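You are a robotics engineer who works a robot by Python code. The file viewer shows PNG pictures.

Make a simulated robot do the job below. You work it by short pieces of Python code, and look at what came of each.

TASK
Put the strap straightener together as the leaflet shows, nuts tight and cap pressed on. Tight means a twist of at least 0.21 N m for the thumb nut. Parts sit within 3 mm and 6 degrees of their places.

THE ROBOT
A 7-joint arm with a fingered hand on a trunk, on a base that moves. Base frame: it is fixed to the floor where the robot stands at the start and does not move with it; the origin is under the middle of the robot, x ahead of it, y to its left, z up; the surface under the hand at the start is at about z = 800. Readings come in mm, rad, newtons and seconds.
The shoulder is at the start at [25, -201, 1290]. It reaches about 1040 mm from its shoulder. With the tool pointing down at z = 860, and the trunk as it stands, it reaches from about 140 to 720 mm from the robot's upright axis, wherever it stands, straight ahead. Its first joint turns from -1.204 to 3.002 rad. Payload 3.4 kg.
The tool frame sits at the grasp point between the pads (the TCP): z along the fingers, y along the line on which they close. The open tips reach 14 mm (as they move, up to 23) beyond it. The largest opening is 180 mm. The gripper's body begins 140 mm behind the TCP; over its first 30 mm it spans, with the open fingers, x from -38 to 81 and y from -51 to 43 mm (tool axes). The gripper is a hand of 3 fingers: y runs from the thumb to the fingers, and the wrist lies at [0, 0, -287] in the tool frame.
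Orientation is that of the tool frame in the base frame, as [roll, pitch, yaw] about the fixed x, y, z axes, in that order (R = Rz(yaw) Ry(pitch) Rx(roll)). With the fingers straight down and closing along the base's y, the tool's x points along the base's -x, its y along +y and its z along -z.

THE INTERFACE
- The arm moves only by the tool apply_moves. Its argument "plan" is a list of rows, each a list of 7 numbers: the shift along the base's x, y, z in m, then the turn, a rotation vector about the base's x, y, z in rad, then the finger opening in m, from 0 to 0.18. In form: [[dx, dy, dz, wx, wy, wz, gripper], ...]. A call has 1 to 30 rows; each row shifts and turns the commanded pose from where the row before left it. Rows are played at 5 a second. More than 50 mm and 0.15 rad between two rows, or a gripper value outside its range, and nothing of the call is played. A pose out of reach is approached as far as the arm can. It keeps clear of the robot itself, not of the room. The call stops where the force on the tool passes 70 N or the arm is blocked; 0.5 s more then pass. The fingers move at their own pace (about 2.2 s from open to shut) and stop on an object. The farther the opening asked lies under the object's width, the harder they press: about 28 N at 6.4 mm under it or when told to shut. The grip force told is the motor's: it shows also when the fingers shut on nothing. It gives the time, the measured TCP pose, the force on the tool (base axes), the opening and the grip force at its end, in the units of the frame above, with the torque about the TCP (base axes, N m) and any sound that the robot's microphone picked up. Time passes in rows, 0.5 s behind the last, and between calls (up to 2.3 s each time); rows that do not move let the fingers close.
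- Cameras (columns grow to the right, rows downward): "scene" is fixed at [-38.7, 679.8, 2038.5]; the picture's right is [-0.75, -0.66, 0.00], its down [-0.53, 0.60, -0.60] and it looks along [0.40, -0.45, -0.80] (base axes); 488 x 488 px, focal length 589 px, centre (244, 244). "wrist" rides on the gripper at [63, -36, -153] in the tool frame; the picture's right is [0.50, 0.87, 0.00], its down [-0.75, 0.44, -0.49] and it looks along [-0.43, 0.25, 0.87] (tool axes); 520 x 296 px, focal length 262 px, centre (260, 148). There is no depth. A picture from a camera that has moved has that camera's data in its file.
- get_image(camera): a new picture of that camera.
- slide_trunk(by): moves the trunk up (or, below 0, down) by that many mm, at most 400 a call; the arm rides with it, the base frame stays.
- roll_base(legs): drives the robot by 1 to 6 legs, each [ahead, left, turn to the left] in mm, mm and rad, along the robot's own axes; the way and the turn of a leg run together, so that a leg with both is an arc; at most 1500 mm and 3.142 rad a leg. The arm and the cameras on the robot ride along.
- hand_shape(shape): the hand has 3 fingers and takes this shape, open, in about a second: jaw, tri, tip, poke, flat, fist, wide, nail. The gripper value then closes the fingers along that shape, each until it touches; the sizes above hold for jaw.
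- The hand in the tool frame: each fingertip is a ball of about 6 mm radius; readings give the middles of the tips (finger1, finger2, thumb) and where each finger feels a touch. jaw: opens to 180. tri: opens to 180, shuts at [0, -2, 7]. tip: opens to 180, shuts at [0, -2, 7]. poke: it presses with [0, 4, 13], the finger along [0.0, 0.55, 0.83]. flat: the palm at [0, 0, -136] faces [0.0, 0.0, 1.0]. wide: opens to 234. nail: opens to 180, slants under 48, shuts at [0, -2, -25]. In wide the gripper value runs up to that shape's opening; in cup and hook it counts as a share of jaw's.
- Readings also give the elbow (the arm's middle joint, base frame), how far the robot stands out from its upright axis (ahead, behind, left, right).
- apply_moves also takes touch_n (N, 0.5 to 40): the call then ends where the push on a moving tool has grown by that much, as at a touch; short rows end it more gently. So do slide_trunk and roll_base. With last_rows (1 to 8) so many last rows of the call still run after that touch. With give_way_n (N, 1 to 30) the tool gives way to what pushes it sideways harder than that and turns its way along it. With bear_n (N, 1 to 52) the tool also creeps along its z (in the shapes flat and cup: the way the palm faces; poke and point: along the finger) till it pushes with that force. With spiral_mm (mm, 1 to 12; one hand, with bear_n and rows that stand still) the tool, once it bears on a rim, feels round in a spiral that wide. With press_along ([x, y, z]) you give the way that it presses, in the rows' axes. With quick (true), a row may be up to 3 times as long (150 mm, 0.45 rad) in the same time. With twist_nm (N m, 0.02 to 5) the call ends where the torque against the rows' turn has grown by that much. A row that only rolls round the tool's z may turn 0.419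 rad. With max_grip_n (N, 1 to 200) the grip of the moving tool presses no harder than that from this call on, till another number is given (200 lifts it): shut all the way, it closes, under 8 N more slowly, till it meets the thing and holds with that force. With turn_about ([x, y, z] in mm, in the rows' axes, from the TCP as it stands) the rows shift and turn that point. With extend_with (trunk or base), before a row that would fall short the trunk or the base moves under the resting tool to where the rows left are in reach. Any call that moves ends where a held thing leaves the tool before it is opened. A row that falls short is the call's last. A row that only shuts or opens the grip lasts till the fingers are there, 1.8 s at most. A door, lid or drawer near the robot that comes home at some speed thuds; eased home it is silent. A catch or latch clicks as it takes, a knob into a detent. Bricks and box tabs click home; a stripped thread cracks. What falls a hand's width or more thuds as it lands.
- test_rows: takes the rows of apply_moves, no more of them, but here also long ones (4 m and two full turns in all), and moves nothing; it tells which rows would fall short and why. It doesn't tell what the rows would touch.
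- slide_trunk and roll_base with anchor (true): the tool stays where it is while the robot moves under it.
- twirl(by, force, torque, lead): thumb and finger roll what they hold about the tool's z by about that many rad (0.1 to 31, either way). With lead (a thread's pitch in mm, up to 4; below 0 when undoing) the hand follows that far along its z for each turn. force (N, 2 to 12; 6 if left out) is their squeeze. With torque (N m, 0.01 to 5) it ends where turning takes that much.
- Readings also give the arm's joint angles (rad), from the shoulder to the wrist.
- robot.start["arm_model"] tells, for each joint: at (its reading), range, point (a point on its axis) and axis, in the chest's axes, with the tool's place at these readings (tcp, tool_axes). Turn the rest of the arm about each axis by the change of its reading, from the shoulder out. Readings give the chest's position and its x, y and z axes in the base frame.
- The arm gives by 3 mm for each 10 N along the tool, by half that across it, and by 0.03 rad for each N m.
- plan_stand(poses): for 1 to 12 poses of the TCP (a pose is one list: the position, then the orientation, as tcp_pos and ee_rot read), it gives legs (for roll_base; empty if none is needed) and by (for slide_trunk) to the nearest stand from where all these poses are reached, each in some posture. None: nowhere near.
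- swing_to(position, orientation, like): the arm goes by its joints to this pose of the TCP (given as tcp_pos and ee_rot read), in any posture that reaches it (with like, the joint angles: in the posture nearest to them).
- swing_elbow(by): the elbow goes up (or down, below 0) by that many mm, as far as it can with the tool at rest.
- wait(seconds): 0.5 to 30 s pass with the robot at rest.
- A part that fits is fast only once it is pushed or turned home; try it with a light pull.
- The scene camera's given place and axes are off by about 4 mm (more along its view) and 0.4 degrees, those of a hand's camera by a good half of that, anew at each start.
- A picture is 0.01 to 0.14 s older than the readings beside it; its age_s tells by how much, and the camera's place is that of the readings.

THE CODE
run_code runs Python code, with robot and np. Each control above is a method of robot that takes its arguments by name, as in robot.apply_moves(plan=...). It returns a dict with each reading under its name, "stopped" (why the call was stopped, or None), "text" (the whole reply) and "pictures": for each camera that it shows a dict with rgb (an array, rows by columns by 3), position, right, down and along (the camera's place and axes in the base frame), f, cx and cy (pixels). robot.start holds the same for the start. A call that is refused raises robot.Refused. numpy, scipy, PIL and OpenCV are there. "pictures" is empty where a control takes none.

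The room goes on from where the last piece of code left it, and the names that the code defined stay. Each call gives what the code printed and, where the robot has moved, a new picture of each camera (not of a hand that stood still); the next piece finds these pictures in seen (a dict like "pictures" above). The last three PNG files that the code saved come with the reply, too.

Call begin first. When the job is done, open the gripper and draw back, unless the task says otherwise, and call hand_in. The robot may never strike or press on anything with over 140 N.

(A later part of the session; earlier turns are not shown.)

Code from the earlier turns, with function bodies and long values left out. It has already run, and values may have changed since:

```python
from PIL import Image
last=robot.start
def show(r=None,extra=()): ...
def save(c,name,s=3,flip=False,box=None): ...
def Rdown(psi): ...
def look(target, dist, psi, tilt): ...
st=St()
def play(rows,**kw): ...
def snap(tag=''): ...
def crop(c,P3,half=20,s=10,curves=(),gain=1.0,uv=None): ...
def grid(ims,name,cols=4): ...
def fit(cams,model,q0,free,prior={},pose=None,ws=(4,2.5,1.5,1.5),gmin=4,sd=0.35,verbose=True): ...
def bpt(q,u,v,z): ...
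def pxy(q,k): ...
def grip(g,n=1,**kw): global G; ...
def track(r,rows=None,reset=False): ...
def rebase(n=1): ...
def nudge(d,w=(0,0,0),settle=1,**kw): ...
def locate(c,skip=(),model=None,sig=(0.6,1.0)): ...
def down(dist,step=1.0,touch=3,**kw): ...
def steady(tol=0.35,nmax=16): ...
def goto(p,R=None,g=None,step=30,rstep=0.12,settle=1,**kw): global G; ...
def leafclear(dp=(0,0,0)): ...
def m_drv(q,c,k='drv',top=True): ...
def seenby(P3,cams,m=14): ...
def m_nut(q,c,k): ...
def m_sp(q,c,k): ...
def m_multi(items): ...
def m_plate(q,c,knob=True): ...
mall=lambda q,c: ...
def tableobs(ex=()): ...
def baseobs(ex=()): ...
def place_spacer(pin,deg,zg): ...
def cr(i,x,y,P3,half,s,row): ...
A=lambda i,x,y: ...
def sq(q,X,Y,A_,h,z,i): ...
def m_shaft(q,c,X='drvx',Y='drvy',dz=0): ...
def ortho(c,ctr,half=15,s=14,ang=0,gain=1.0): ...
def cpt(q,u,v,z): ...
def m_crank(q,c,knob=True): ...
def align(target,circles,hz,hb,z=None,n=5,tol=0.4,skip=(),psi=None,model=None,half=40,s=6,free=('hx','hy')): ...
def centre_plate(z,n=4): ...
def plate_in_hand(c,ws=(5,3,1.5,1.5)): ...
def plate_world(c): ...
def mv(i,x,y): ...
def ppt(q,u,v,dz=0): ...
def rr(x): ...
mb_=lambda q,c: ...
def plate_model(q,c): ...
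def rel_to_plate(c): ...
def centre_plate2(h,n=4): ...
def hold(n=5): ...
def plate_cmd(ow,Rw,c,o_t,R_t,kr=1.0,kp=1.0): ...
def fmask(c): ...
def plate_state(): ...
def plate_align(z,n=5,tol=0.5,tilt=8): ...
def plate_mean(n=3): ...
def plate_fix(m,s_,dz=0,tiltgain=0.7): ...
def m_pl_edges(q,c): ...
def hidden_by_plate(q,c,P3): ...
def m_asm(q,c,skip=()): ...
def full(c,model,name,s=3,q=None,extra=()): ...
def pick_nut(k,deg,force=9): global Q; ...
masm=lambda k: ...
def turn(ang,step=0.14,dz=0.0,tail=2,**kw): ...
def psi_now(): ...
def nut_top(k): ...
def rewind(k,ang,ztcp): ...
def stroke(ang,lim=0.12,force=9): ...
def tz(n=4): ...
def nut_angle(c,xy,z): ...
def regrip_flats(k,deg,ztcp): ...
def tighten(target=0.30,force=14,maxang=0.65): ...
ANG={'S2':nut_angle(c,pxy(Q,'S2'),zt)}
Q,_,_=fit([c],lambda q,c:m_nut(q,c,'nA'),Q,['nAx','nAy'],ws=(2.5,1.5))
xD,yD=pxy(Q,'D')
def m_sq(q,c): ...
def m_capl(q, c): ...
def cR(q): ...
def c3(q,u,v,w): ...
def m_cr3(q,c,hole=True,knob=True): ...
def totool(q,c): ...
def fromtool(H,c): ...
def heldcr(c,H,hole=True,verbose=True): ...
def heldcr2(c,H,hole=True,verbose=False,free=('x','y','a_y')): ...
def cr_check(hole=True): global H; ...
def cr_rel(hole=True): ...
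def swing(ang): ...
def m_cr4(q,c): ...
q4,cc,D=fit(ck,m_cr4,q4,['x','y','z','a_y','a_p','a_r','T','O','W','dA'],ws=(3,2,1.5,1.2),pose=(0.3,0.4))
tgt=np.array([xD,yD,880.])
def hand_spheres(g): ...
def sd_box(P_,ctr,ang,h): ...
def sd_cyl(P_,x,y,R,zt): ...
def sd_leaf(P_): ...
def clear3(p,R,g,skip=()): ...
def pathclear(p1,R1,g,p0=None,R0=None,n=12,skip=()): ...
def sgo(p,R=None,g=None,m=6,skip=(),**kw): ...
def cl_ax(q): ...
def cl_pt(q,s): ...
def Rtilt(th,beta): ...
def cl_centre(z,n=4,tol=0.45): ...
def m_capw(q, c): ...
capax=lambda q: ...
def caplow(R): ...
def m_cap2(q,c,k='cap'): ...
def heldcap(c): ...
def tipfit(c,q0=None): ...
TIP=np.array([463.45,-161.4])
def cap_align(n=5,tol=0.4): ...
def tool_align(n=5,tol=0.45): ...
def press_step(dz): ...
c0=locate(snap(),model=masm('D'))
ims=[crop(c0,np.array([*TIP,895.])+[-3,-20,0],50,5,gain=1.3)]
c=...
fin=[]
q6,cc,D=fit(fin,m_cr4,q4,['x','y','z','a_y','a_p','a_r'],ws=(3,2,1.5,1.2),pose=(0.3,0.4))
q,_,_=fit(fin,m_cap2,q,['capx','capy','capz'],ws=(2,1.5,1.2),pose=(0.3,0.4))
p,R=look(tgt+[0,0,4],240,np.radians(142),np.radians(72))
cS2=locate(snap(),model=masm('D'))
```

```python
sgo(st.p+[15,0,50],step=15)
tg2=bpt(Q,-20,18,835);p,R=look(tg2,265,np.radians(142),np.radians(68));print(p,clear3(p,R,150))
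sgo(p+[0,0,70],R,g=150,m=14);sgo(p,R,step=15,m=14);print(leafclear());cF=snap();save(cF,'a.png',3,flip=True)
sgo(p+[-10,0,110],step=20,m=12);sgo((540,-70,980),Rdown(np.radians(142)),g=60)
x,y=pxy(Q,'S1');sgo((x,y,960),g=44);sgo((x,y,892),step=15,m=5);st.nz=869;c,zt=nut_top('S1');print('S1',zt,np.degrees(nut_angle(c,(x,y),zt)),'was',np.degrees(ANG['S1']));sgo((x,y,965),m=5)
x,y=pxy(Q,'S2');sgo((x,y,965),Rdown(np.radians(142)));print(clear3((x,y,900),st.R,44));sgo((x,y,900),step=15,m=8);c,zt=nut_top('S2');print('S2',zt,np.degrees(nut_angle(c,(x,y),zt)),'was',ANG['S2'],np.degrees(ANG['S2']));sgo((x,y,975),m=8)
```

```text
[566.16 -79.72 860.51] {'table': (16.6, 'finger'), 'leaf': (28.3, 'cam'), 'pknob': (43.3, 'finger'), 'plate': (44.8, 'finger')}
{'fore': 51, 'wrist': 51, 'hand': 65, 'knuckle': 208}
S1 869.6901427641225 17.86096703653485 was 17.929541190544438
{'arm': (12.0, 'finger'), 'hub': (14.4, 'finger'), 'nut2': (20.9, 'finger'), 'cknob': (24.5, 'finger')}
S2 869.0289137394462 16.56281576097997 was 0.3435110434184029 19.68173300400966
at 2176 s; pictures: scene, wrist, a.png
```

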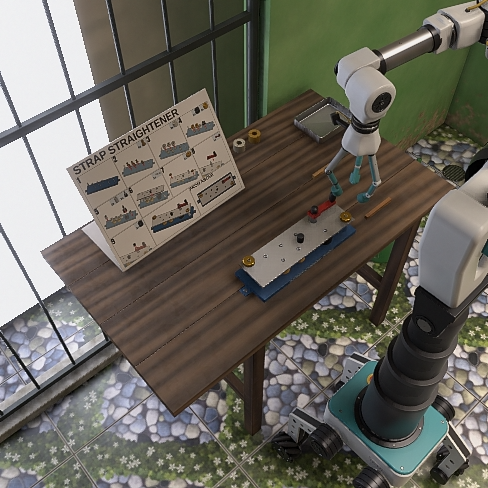

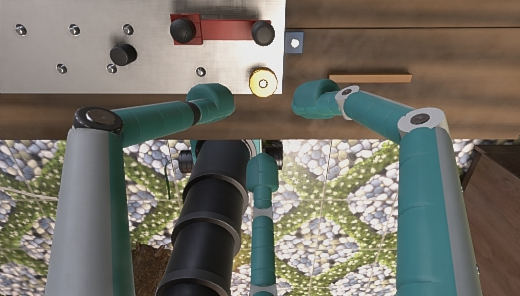

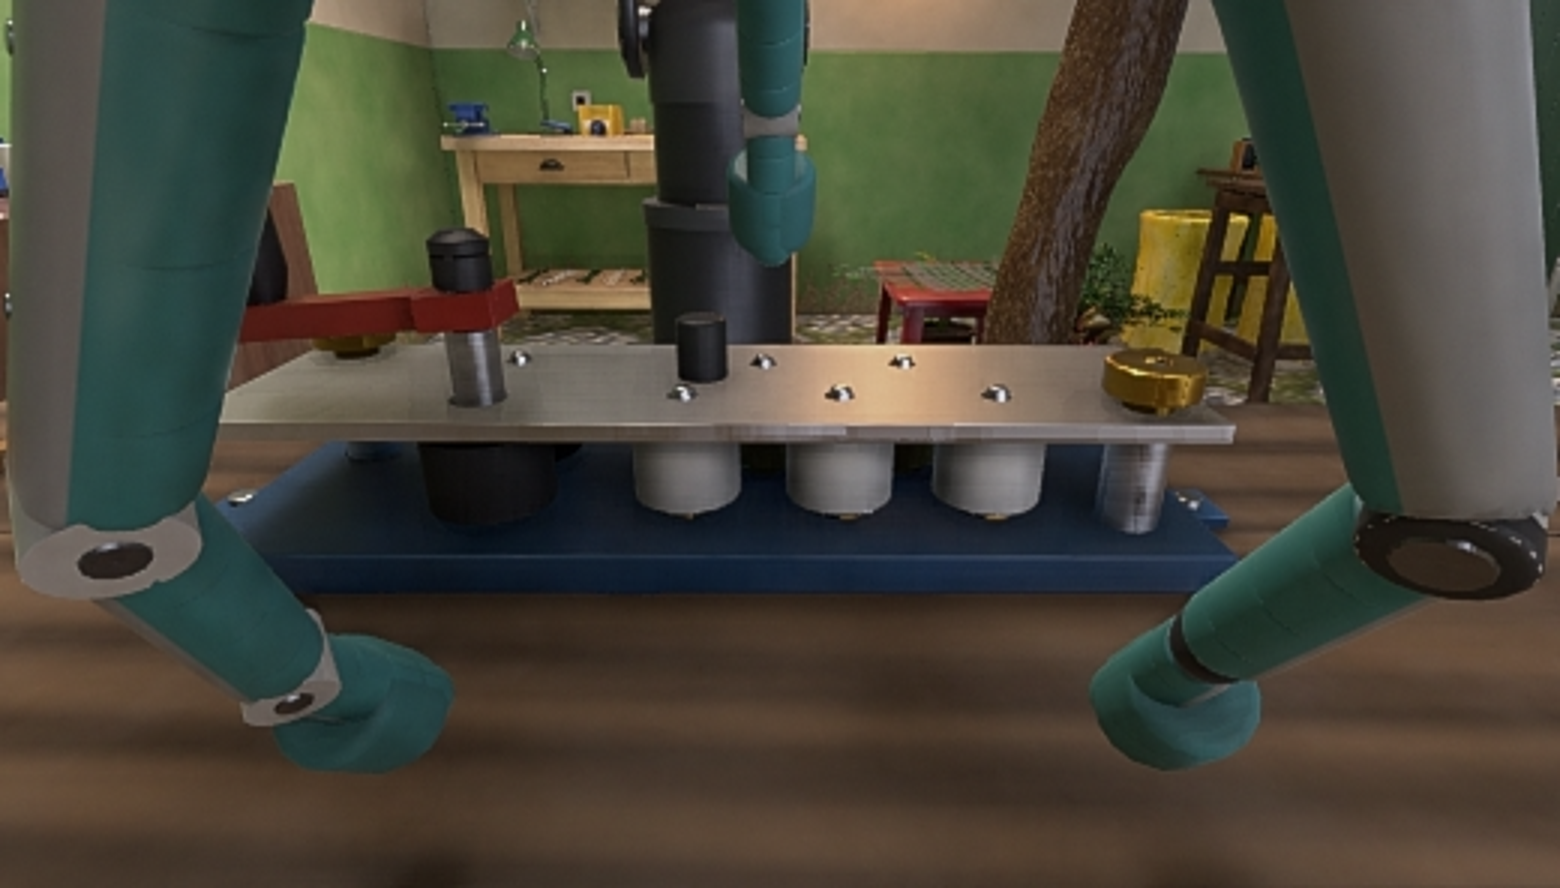

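```python
sgo((450,-150,1040),Rdown(np.radians(142)),g=100,m=8);sgo((470,-110,1090),g=140);cE=snap();save(cE,'a.png',3,flip=True)
sgo((430,-330,1100),g=140);track(robot.wait(seconds=2));show(extra=['elbow'])
sc=robot.get_image(camera='scene')['pictures']['scene']
a_=Image.fromarray(robot.start['pictures']['scene']['rgb']).crop((30,70,470,430)).resize((880,720),Image.BICUBIC);b_=Image.fromarray(sc['rgb']).crop((30,70,470,430)).resize((880,720),Image.BICUBIC);grid([a_,b_],'b.png',2)
```

```text
t 2185.6 stop None tcp [430.2, -328.9, 1100.0] rot [-3.141, 0.002, -0.659] F [0.5, 0.9, 0.4] T [-0.01, -0.05, -0.01] gap 139.5 gf 0.0 ('elbow', [219.0, -606.8, 1343.4])
at 2186 s; pictures: scene, wrist, a.png, b.png
```

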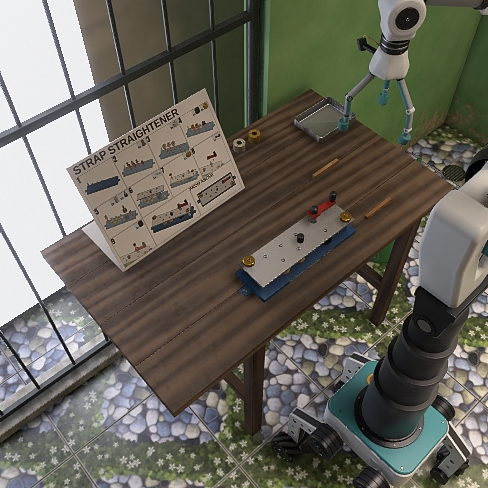

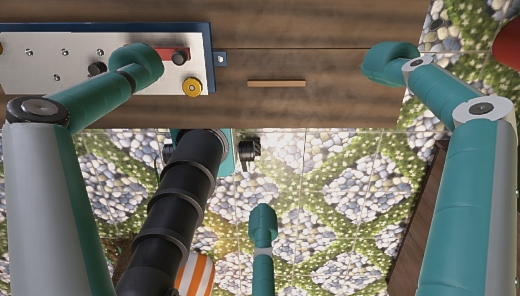

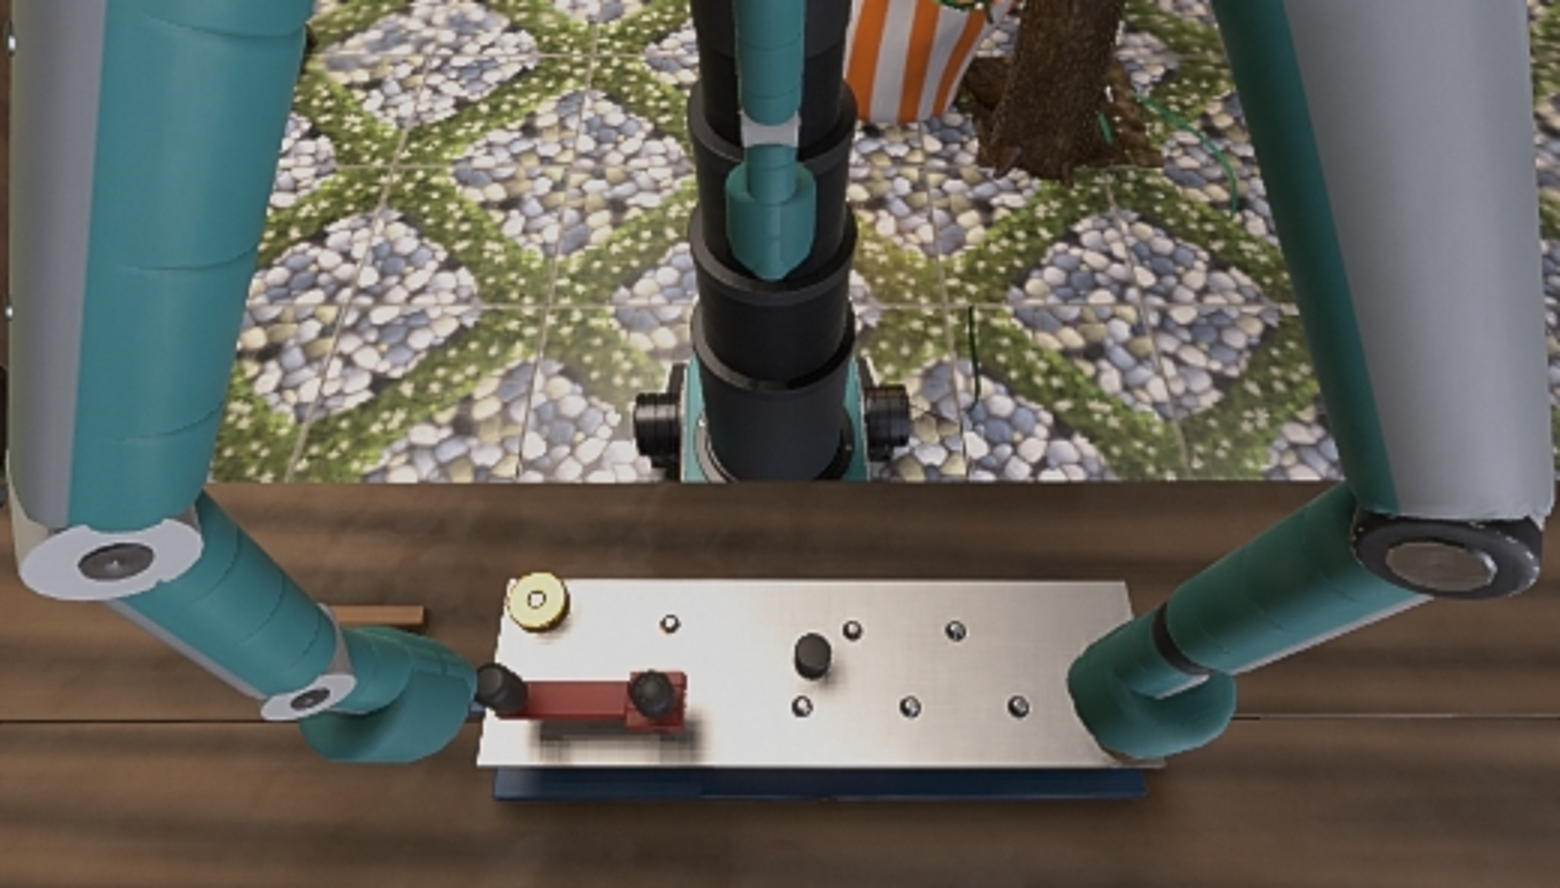

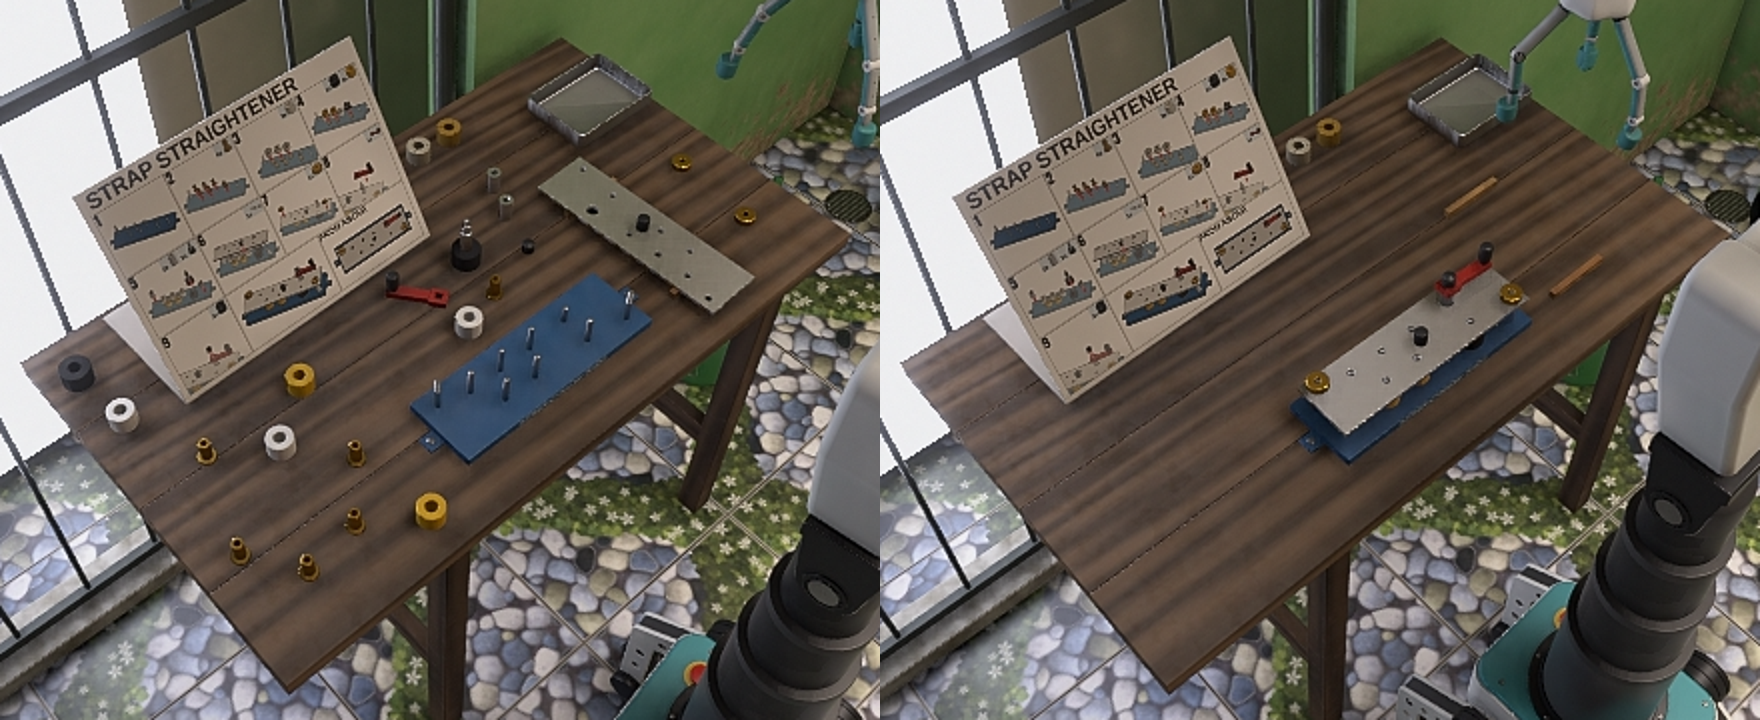

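Request:
hand_in()

```text
Handed in.
```

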